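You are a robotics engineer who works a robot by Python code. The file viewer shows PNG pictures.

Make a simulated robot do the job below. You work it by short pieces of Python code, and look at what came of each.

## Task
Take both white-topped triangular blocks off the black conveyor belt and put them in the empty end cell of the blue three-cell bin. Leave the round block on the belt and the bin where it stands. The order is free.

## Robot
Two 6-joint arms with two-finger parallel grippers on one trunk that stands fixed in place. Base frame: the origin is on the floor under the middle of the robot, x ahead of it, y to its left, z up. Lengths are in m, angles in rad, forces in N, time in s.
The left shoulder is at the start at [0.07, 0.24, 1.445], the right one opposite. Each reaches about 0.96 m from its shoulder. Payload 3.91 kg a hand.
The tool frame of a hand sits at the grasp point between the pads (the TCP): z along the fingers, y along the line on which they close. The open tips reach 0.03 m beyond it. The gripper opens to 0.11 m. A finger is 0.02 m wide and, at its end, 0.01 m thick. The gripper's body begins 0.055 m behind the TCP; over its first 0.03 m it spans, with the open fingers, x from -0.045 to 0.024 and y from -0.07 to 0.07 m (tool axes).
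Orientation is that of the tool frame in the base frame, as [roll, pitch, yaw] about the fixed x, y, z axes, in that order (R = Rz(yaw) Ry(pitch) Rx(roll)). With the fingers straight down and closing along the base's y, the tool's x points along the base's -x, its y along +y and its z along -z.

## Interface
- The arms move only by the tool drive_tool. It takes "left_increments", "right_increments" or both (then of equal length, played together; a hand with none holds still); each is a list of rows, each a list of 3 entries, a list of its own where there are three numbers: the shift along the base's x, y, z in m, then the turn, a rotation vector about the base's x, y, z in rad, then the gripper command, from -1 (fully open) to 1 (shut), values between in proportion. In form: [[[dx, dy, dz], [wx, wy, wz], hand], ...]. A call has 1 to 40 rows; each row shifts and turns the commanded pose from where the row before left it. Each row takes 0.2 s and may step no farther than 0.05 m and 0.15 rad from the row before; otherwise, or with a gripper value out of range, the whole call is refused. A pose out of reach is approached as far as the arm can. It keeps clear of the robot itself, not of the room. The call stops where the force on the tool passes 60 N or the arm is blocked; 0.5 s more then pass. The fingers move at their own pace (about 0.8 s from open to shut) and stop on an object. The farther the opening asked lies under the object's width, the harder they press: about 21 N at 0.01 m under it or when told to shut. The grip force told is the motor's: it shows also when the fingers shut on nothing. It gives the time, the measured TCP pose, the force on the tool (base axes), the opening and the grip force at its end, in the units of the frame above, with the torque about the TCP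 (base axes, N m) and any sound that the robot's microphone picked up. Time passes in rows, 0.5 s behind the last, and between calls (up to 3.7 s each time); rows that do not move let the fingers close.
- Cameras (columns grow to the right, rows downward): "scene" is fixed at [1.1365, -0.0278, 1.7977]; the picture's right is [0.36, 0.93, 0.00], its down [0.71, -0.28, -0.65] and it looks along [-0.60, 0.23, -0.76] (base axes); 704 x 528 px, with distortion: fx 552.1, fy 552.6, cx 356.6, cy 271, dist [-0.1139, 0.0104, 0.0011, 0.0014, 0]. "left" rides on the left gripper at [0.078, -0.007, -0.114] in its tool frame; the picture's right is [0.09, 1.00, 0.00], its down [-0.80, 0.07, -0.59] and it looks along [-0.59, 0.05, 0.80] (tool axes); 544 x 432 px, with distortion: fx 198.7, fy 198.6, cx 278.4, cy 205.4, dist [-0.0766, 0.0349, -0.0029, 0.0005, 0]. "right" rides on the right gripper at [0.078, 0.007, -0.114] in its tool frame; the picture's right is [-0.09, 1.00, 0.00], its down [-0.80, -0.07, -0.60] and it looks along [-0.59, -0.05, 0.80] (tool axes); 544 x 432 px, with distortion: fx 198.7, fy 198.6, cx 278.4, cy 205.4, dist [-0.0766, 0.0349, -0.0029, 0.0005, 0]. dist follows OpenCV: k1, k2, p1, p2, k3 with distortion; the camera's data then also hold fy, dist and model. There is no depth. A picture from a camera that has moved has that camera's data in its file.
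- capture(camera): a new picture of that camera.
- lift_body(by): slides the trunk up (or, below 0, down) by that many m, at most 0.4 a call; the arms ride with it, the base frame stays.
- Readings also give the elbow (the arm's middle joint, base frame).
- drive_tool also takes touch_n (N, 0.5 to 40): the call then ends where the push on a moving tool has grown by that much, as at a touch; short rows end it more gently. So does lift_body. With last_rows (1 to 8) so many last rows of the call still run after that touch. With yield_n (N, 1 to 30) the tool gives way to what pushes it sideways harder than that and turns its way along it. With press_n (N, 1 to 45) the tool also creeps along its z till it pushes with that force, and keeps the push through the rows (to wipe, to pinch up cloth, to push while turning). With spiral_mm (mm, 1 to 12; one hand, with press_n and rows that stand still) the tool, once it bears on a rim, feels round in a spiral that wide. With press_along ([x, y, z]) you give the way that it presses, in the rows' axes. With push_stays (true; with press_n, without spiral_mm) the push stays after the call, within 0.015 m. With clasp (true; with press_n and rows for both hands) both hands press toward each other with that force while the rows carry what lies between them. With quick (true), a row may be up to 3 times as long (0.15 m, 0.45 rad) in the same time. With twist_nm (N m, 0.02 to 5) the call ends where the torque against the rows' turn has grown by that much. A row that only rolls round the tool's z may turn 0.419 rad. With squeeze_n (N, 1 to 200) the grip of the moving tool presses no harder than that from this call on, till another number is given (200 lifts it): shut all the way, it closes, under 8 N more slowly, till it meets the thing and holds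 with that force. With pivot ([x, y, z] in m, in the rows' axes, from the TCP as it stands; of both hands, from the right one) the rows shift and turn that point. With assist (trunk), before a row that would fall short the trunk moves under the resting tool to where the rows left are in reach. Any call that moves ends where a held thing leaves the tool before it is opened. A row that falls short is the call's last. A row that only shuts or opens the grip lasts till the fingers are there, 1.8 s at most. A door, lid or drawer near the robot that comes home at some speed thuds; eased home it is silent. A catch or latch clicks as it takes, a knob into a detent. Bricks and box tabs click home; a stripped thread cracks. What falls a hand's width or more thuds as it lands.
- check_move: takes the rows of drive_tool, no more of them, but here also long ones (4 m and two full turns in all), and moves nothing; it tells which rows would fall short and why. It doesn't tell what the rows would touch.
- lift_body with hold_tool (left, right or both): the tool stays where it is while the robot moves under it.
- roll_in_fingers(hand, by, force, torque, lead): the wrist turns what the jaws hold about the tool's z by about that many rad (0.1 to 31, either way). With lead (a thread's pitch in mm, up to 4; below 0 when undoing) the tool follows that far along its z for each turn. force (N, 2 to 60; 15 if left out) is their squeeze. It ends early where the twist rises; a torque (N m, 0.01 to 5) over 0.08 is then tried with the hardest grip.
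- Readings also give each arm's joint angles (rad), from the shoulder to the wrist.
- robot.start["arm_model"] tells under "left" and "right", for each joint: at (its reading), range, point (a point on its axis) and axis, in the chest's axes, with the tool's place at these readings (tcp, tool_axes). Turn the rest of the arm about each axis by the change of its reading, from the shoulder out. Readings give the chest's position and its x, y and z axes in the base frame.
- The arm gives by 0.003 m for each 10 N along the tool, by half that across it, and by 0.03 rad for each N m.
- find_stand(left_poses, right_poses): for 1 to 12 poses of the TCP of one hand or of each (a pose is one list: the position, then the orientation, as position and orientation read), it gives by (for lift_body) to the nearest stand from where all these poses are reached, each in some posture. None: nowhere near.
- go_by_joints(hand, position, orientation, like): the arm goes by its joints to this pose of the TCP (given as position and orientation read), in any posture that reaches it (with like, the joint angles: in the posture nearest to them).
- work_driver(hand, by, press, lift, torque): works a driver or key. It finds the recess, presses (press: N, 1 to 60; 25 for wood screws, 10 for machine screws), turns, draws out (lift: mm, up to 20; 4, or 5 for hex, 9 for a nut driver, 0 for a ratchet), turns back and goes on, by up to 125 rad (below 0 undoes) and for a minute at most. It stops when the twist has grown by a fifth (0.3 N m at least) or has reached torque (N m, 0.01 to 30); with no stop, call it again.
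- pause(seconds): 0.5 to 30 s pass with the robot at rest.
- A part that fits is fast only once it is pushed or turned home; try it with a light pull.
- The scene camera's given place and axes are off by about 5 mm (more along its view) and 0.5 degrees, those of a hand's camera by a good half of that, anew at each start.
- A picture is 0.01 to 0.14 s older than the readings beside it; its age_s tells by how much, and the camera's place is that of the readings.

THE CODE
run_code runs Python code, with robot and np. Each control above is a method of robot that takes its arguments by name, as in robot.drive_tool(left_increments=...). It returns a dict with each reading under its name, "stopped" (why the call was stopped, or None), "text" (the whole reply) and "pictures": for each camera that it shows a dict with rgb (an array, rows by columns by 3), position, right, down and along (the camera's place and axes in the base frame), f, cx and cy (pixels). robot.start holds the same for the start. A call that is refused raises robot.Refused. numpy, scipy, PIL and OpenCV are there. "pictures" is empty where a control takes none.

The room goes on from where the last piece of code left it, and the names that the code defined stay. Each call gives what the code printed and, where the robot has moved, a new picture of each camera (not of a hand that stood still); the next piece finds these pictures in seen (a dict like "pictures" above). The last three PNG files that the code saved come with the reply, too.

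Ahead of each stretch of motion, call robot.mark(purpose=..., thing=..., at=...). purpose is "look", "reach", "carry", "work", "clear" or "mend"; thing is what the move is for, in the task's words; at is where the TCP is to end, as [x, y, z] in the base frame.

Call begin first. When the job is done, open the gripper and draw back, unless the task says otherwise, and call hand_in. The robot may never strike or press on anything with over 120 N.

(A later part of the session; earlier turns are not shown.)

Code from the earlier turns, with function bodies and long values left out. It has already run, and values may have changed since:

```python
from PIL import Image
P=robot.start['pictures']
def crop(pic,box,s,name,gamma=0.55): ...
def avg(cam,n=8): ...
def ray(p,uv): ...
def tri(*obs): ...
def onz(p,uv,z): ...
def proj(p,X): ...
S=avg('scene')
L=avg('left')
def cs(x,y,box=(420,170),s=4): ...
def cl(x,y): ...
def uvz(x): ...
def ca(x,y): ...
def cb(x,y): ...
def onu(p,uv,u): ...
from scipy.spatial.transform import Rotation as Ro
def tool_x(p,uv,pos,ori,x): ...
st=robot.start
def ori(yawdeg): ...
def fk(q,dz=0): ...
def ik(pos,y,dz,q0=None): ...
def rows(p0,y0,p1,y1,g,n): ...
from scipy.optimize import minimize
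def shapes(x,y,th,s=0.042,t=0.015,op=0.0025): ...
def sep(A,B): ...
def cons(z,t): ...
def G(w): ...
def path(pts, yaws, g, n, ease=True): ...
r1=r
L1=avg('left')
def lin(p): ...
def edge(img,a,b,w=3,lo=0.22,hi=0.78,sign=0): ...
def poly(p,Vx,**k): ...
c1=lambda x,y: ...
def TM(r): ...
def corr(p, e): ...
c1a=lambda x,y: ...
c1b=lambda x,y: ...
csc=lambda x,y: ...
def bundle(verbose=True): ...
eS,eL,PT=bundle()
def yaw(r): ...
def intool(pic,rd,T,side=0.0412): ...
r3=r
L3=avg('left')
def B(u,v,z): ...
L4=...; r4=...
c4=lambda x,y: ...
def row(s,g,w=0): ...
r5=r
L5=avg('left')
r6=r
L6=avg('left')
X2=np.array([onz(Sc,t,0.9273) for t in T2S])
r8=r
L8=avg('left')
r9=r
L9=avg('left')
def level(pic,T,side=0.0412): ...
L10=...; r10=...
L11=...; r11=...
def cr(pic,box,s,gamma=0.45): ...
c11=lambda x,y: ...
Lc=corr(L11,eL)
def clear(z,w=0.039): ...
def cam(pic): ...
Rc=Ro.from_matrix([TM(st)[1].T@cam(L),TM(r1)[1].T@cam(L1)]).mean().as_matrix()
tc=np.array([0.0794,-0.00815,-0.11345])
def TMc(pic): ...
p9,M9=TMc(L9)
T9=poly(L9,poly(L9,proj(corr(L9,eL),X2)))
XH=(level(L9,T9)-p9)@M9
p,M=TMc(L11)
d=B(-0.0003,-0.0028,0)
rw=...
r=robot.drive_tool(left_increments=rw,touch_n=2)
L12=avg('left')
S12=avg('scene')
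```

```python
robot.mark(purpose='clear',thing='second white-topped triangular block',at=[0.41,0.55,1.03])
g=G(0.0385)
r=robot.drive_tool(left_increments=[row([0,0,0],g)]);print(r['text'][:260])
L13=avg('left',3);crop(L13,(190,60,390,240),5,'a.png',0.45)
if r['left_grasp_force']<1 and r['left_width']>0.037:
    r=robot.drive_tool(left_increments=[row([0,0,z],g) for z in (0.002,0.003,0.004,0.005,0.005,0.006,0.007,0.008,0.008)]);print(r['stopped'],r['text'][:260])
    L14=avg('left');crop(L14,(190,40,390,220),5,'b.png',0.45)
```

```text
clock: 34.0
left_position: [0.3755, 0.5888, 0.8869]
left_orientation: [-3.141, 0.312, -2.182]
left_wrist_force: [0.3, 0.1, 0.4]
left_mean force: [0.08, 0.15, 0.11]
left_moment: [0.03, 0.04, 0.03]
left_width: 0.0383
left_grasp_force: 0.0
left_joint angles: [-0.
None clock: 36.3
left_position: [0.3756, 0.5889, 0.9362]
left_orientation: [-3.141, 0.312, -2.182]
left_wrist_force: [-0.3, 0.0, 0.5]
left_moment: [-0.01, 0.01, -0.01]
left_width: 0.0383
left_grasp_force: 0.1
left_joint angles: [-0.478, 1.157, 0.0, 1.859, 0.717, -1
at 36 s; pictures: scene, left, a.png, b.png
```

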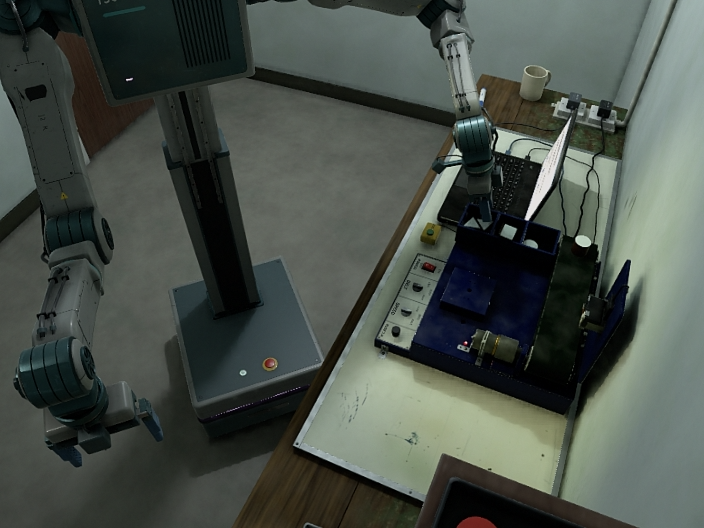

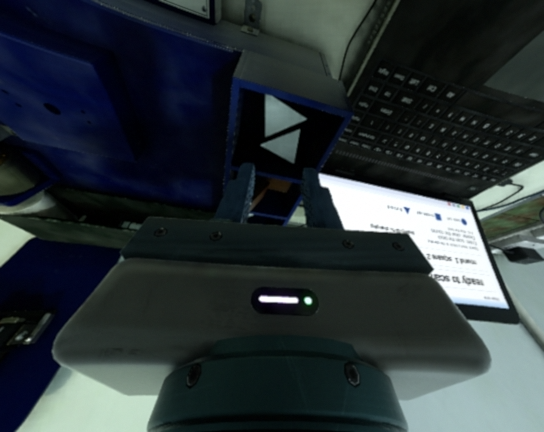

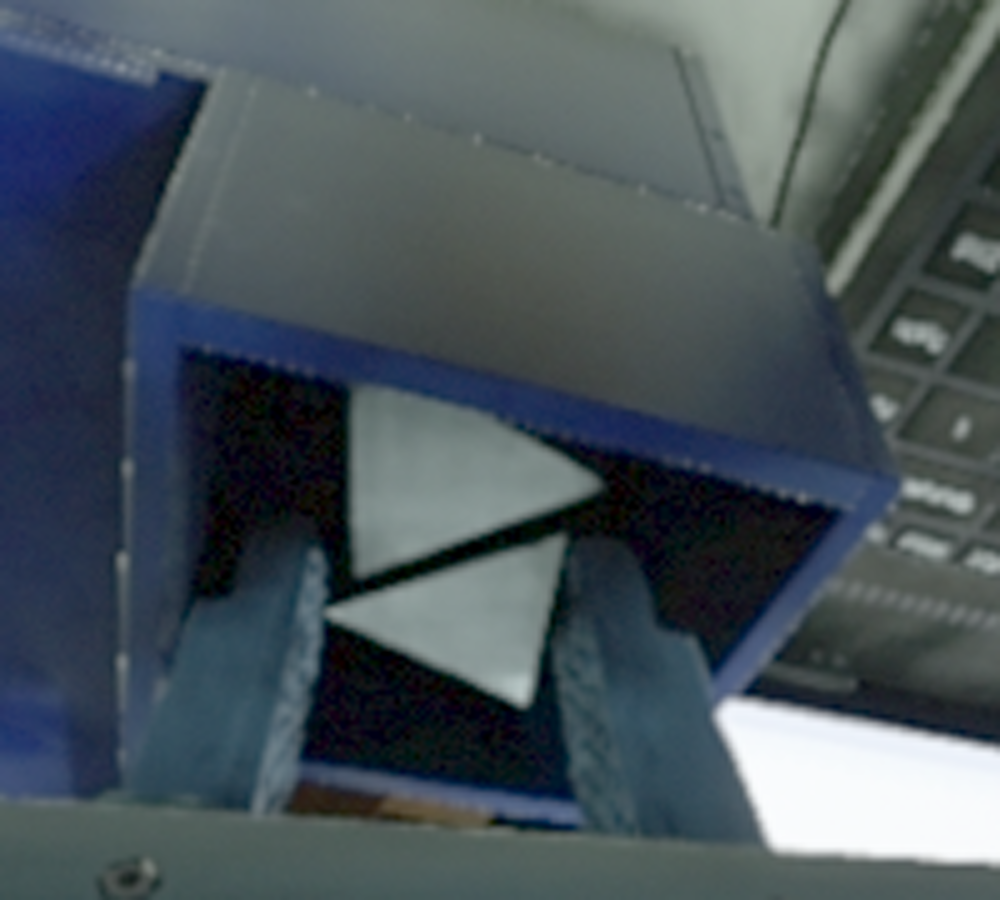

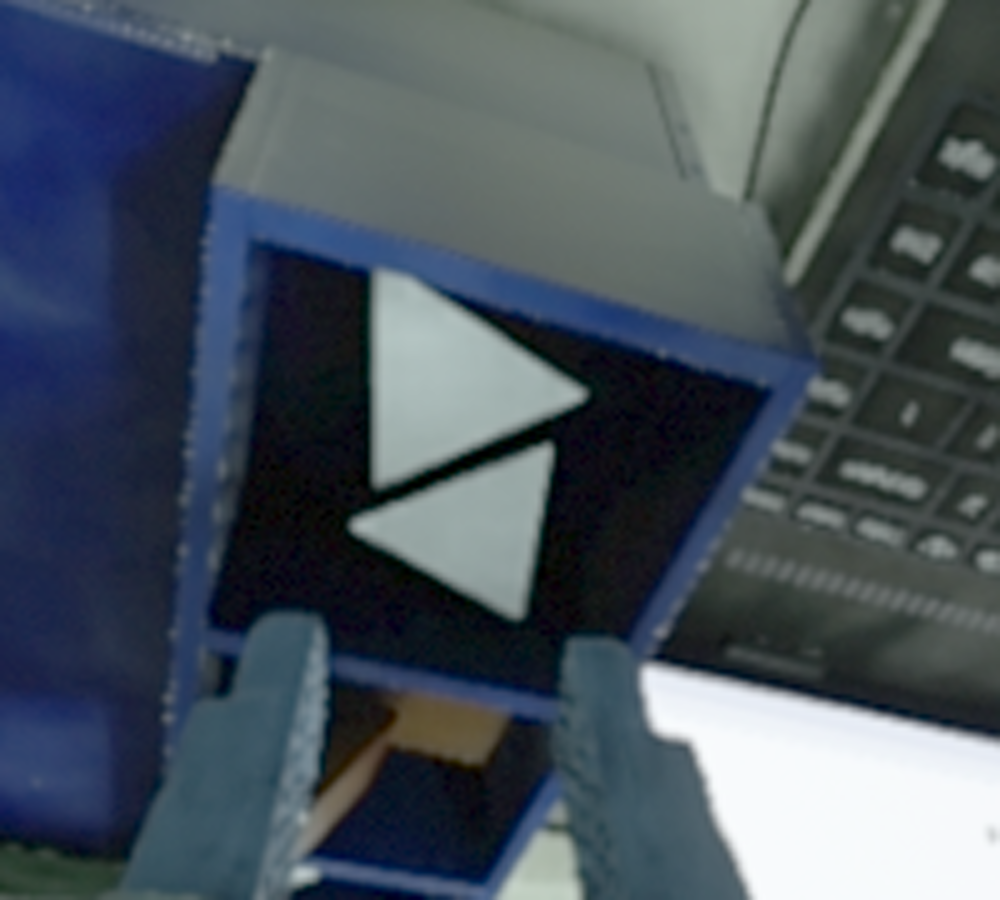

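```python
p0=np.array(r['left_position']);tgt=np.array([0.41,0.51,1.06])
robot.mark(purpose='clear',thing='blue three-cell bin',at=tgt.tolist())
rw=path([p0,p0+[0.005,-0.01,0.07],tgt],[0,0,0],-1,7)
c=robot.check_move(left_increments=rw)['text'];print(c)
if 'every row' in c:
    r=robot.drive_tool(left_increments=rw);print(r['stopped'],r['text'][:260])
    SF=avg('scene')
    Image.fromarray(np.vstack([cr(S,(445,195,605,275),7),cr(SF,(445,195,605,275),7)])).save('a.png')
    print([uvz(onz(corr(L14,eL),cs(*q,(190,40),5),0.8855))[:2] for q in [(213,183),(822,367)]])
```

```text
every row is in reach
None clock: 38.3
left_position: [0.4093, 0.5105, 1.0582]
left_orientation: [-3.141, 0.312, -2.182]
left_wrist_force: [-0.1, 1.3, -0.4]
left_moment: [-0.01, 0.0, 0.01]
left_width: 0.1091
left_grasp_force: 0.0
left_joint angles: [-0.262, 1.227, 0.0, 2.135, 0.831, -1.
[array([ 0.6356, -0.1073]), array([ 0.6365, -0.1935])]
at 38 s; pictures: scene, left, a.png
```

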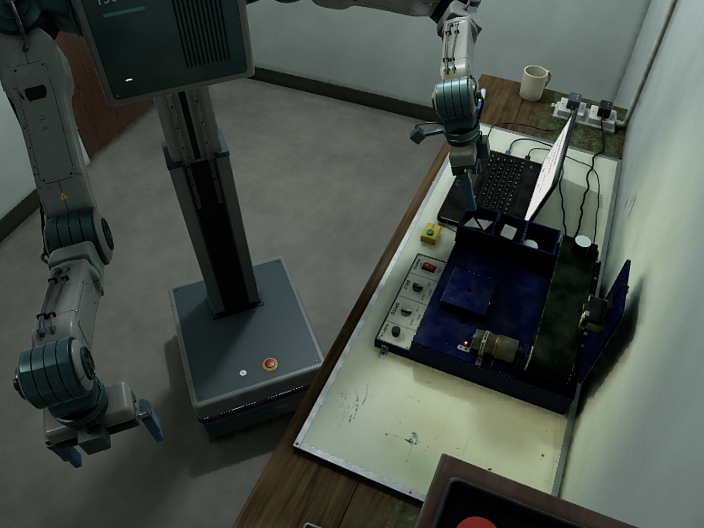

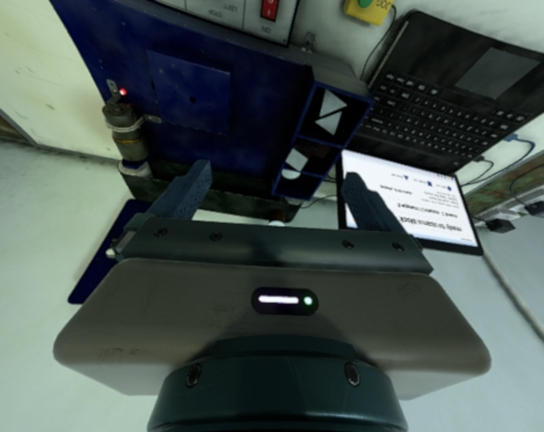

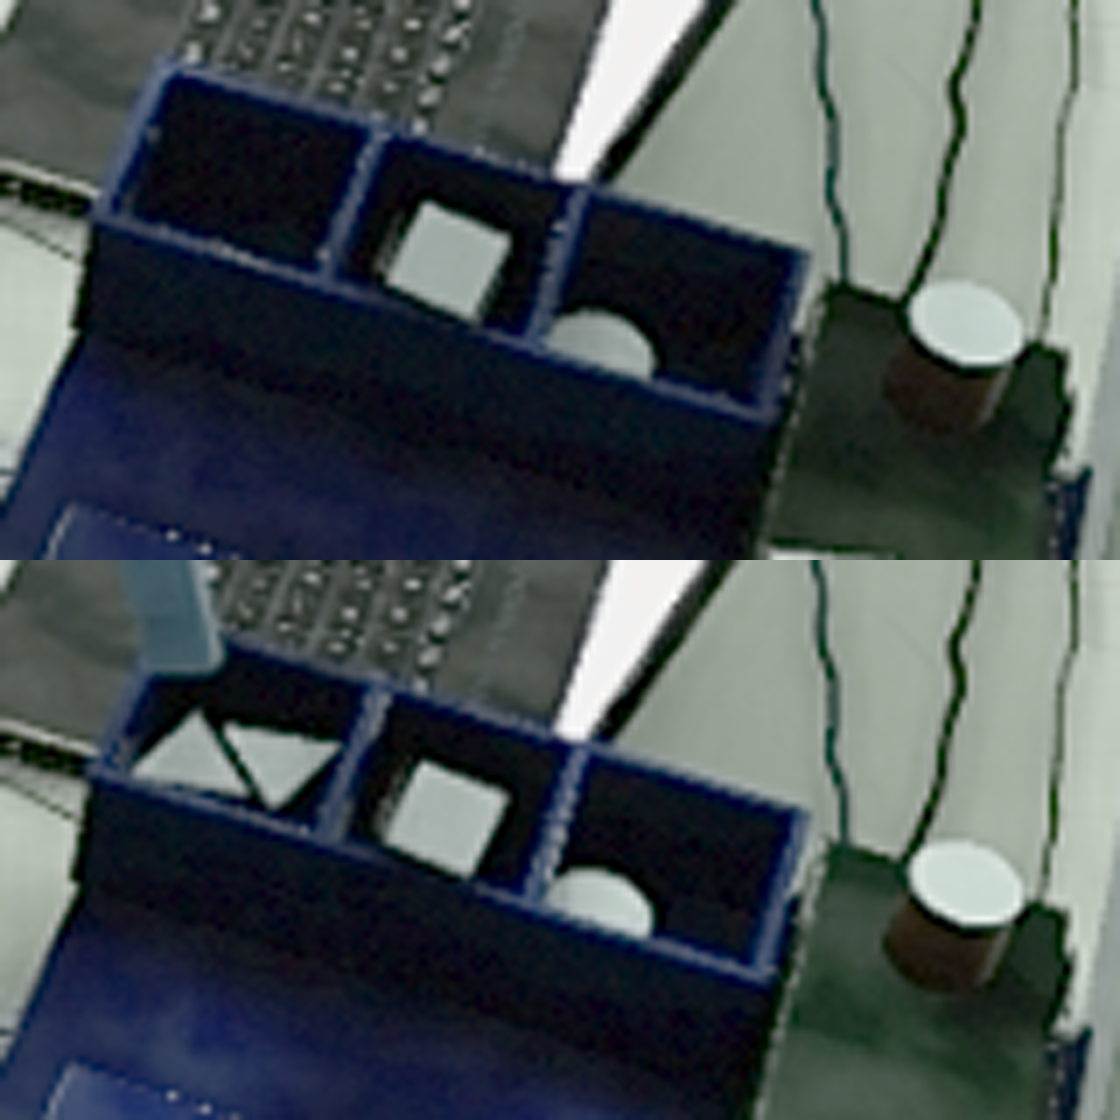

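Request:
hand_in()

```text
Handed in.
```

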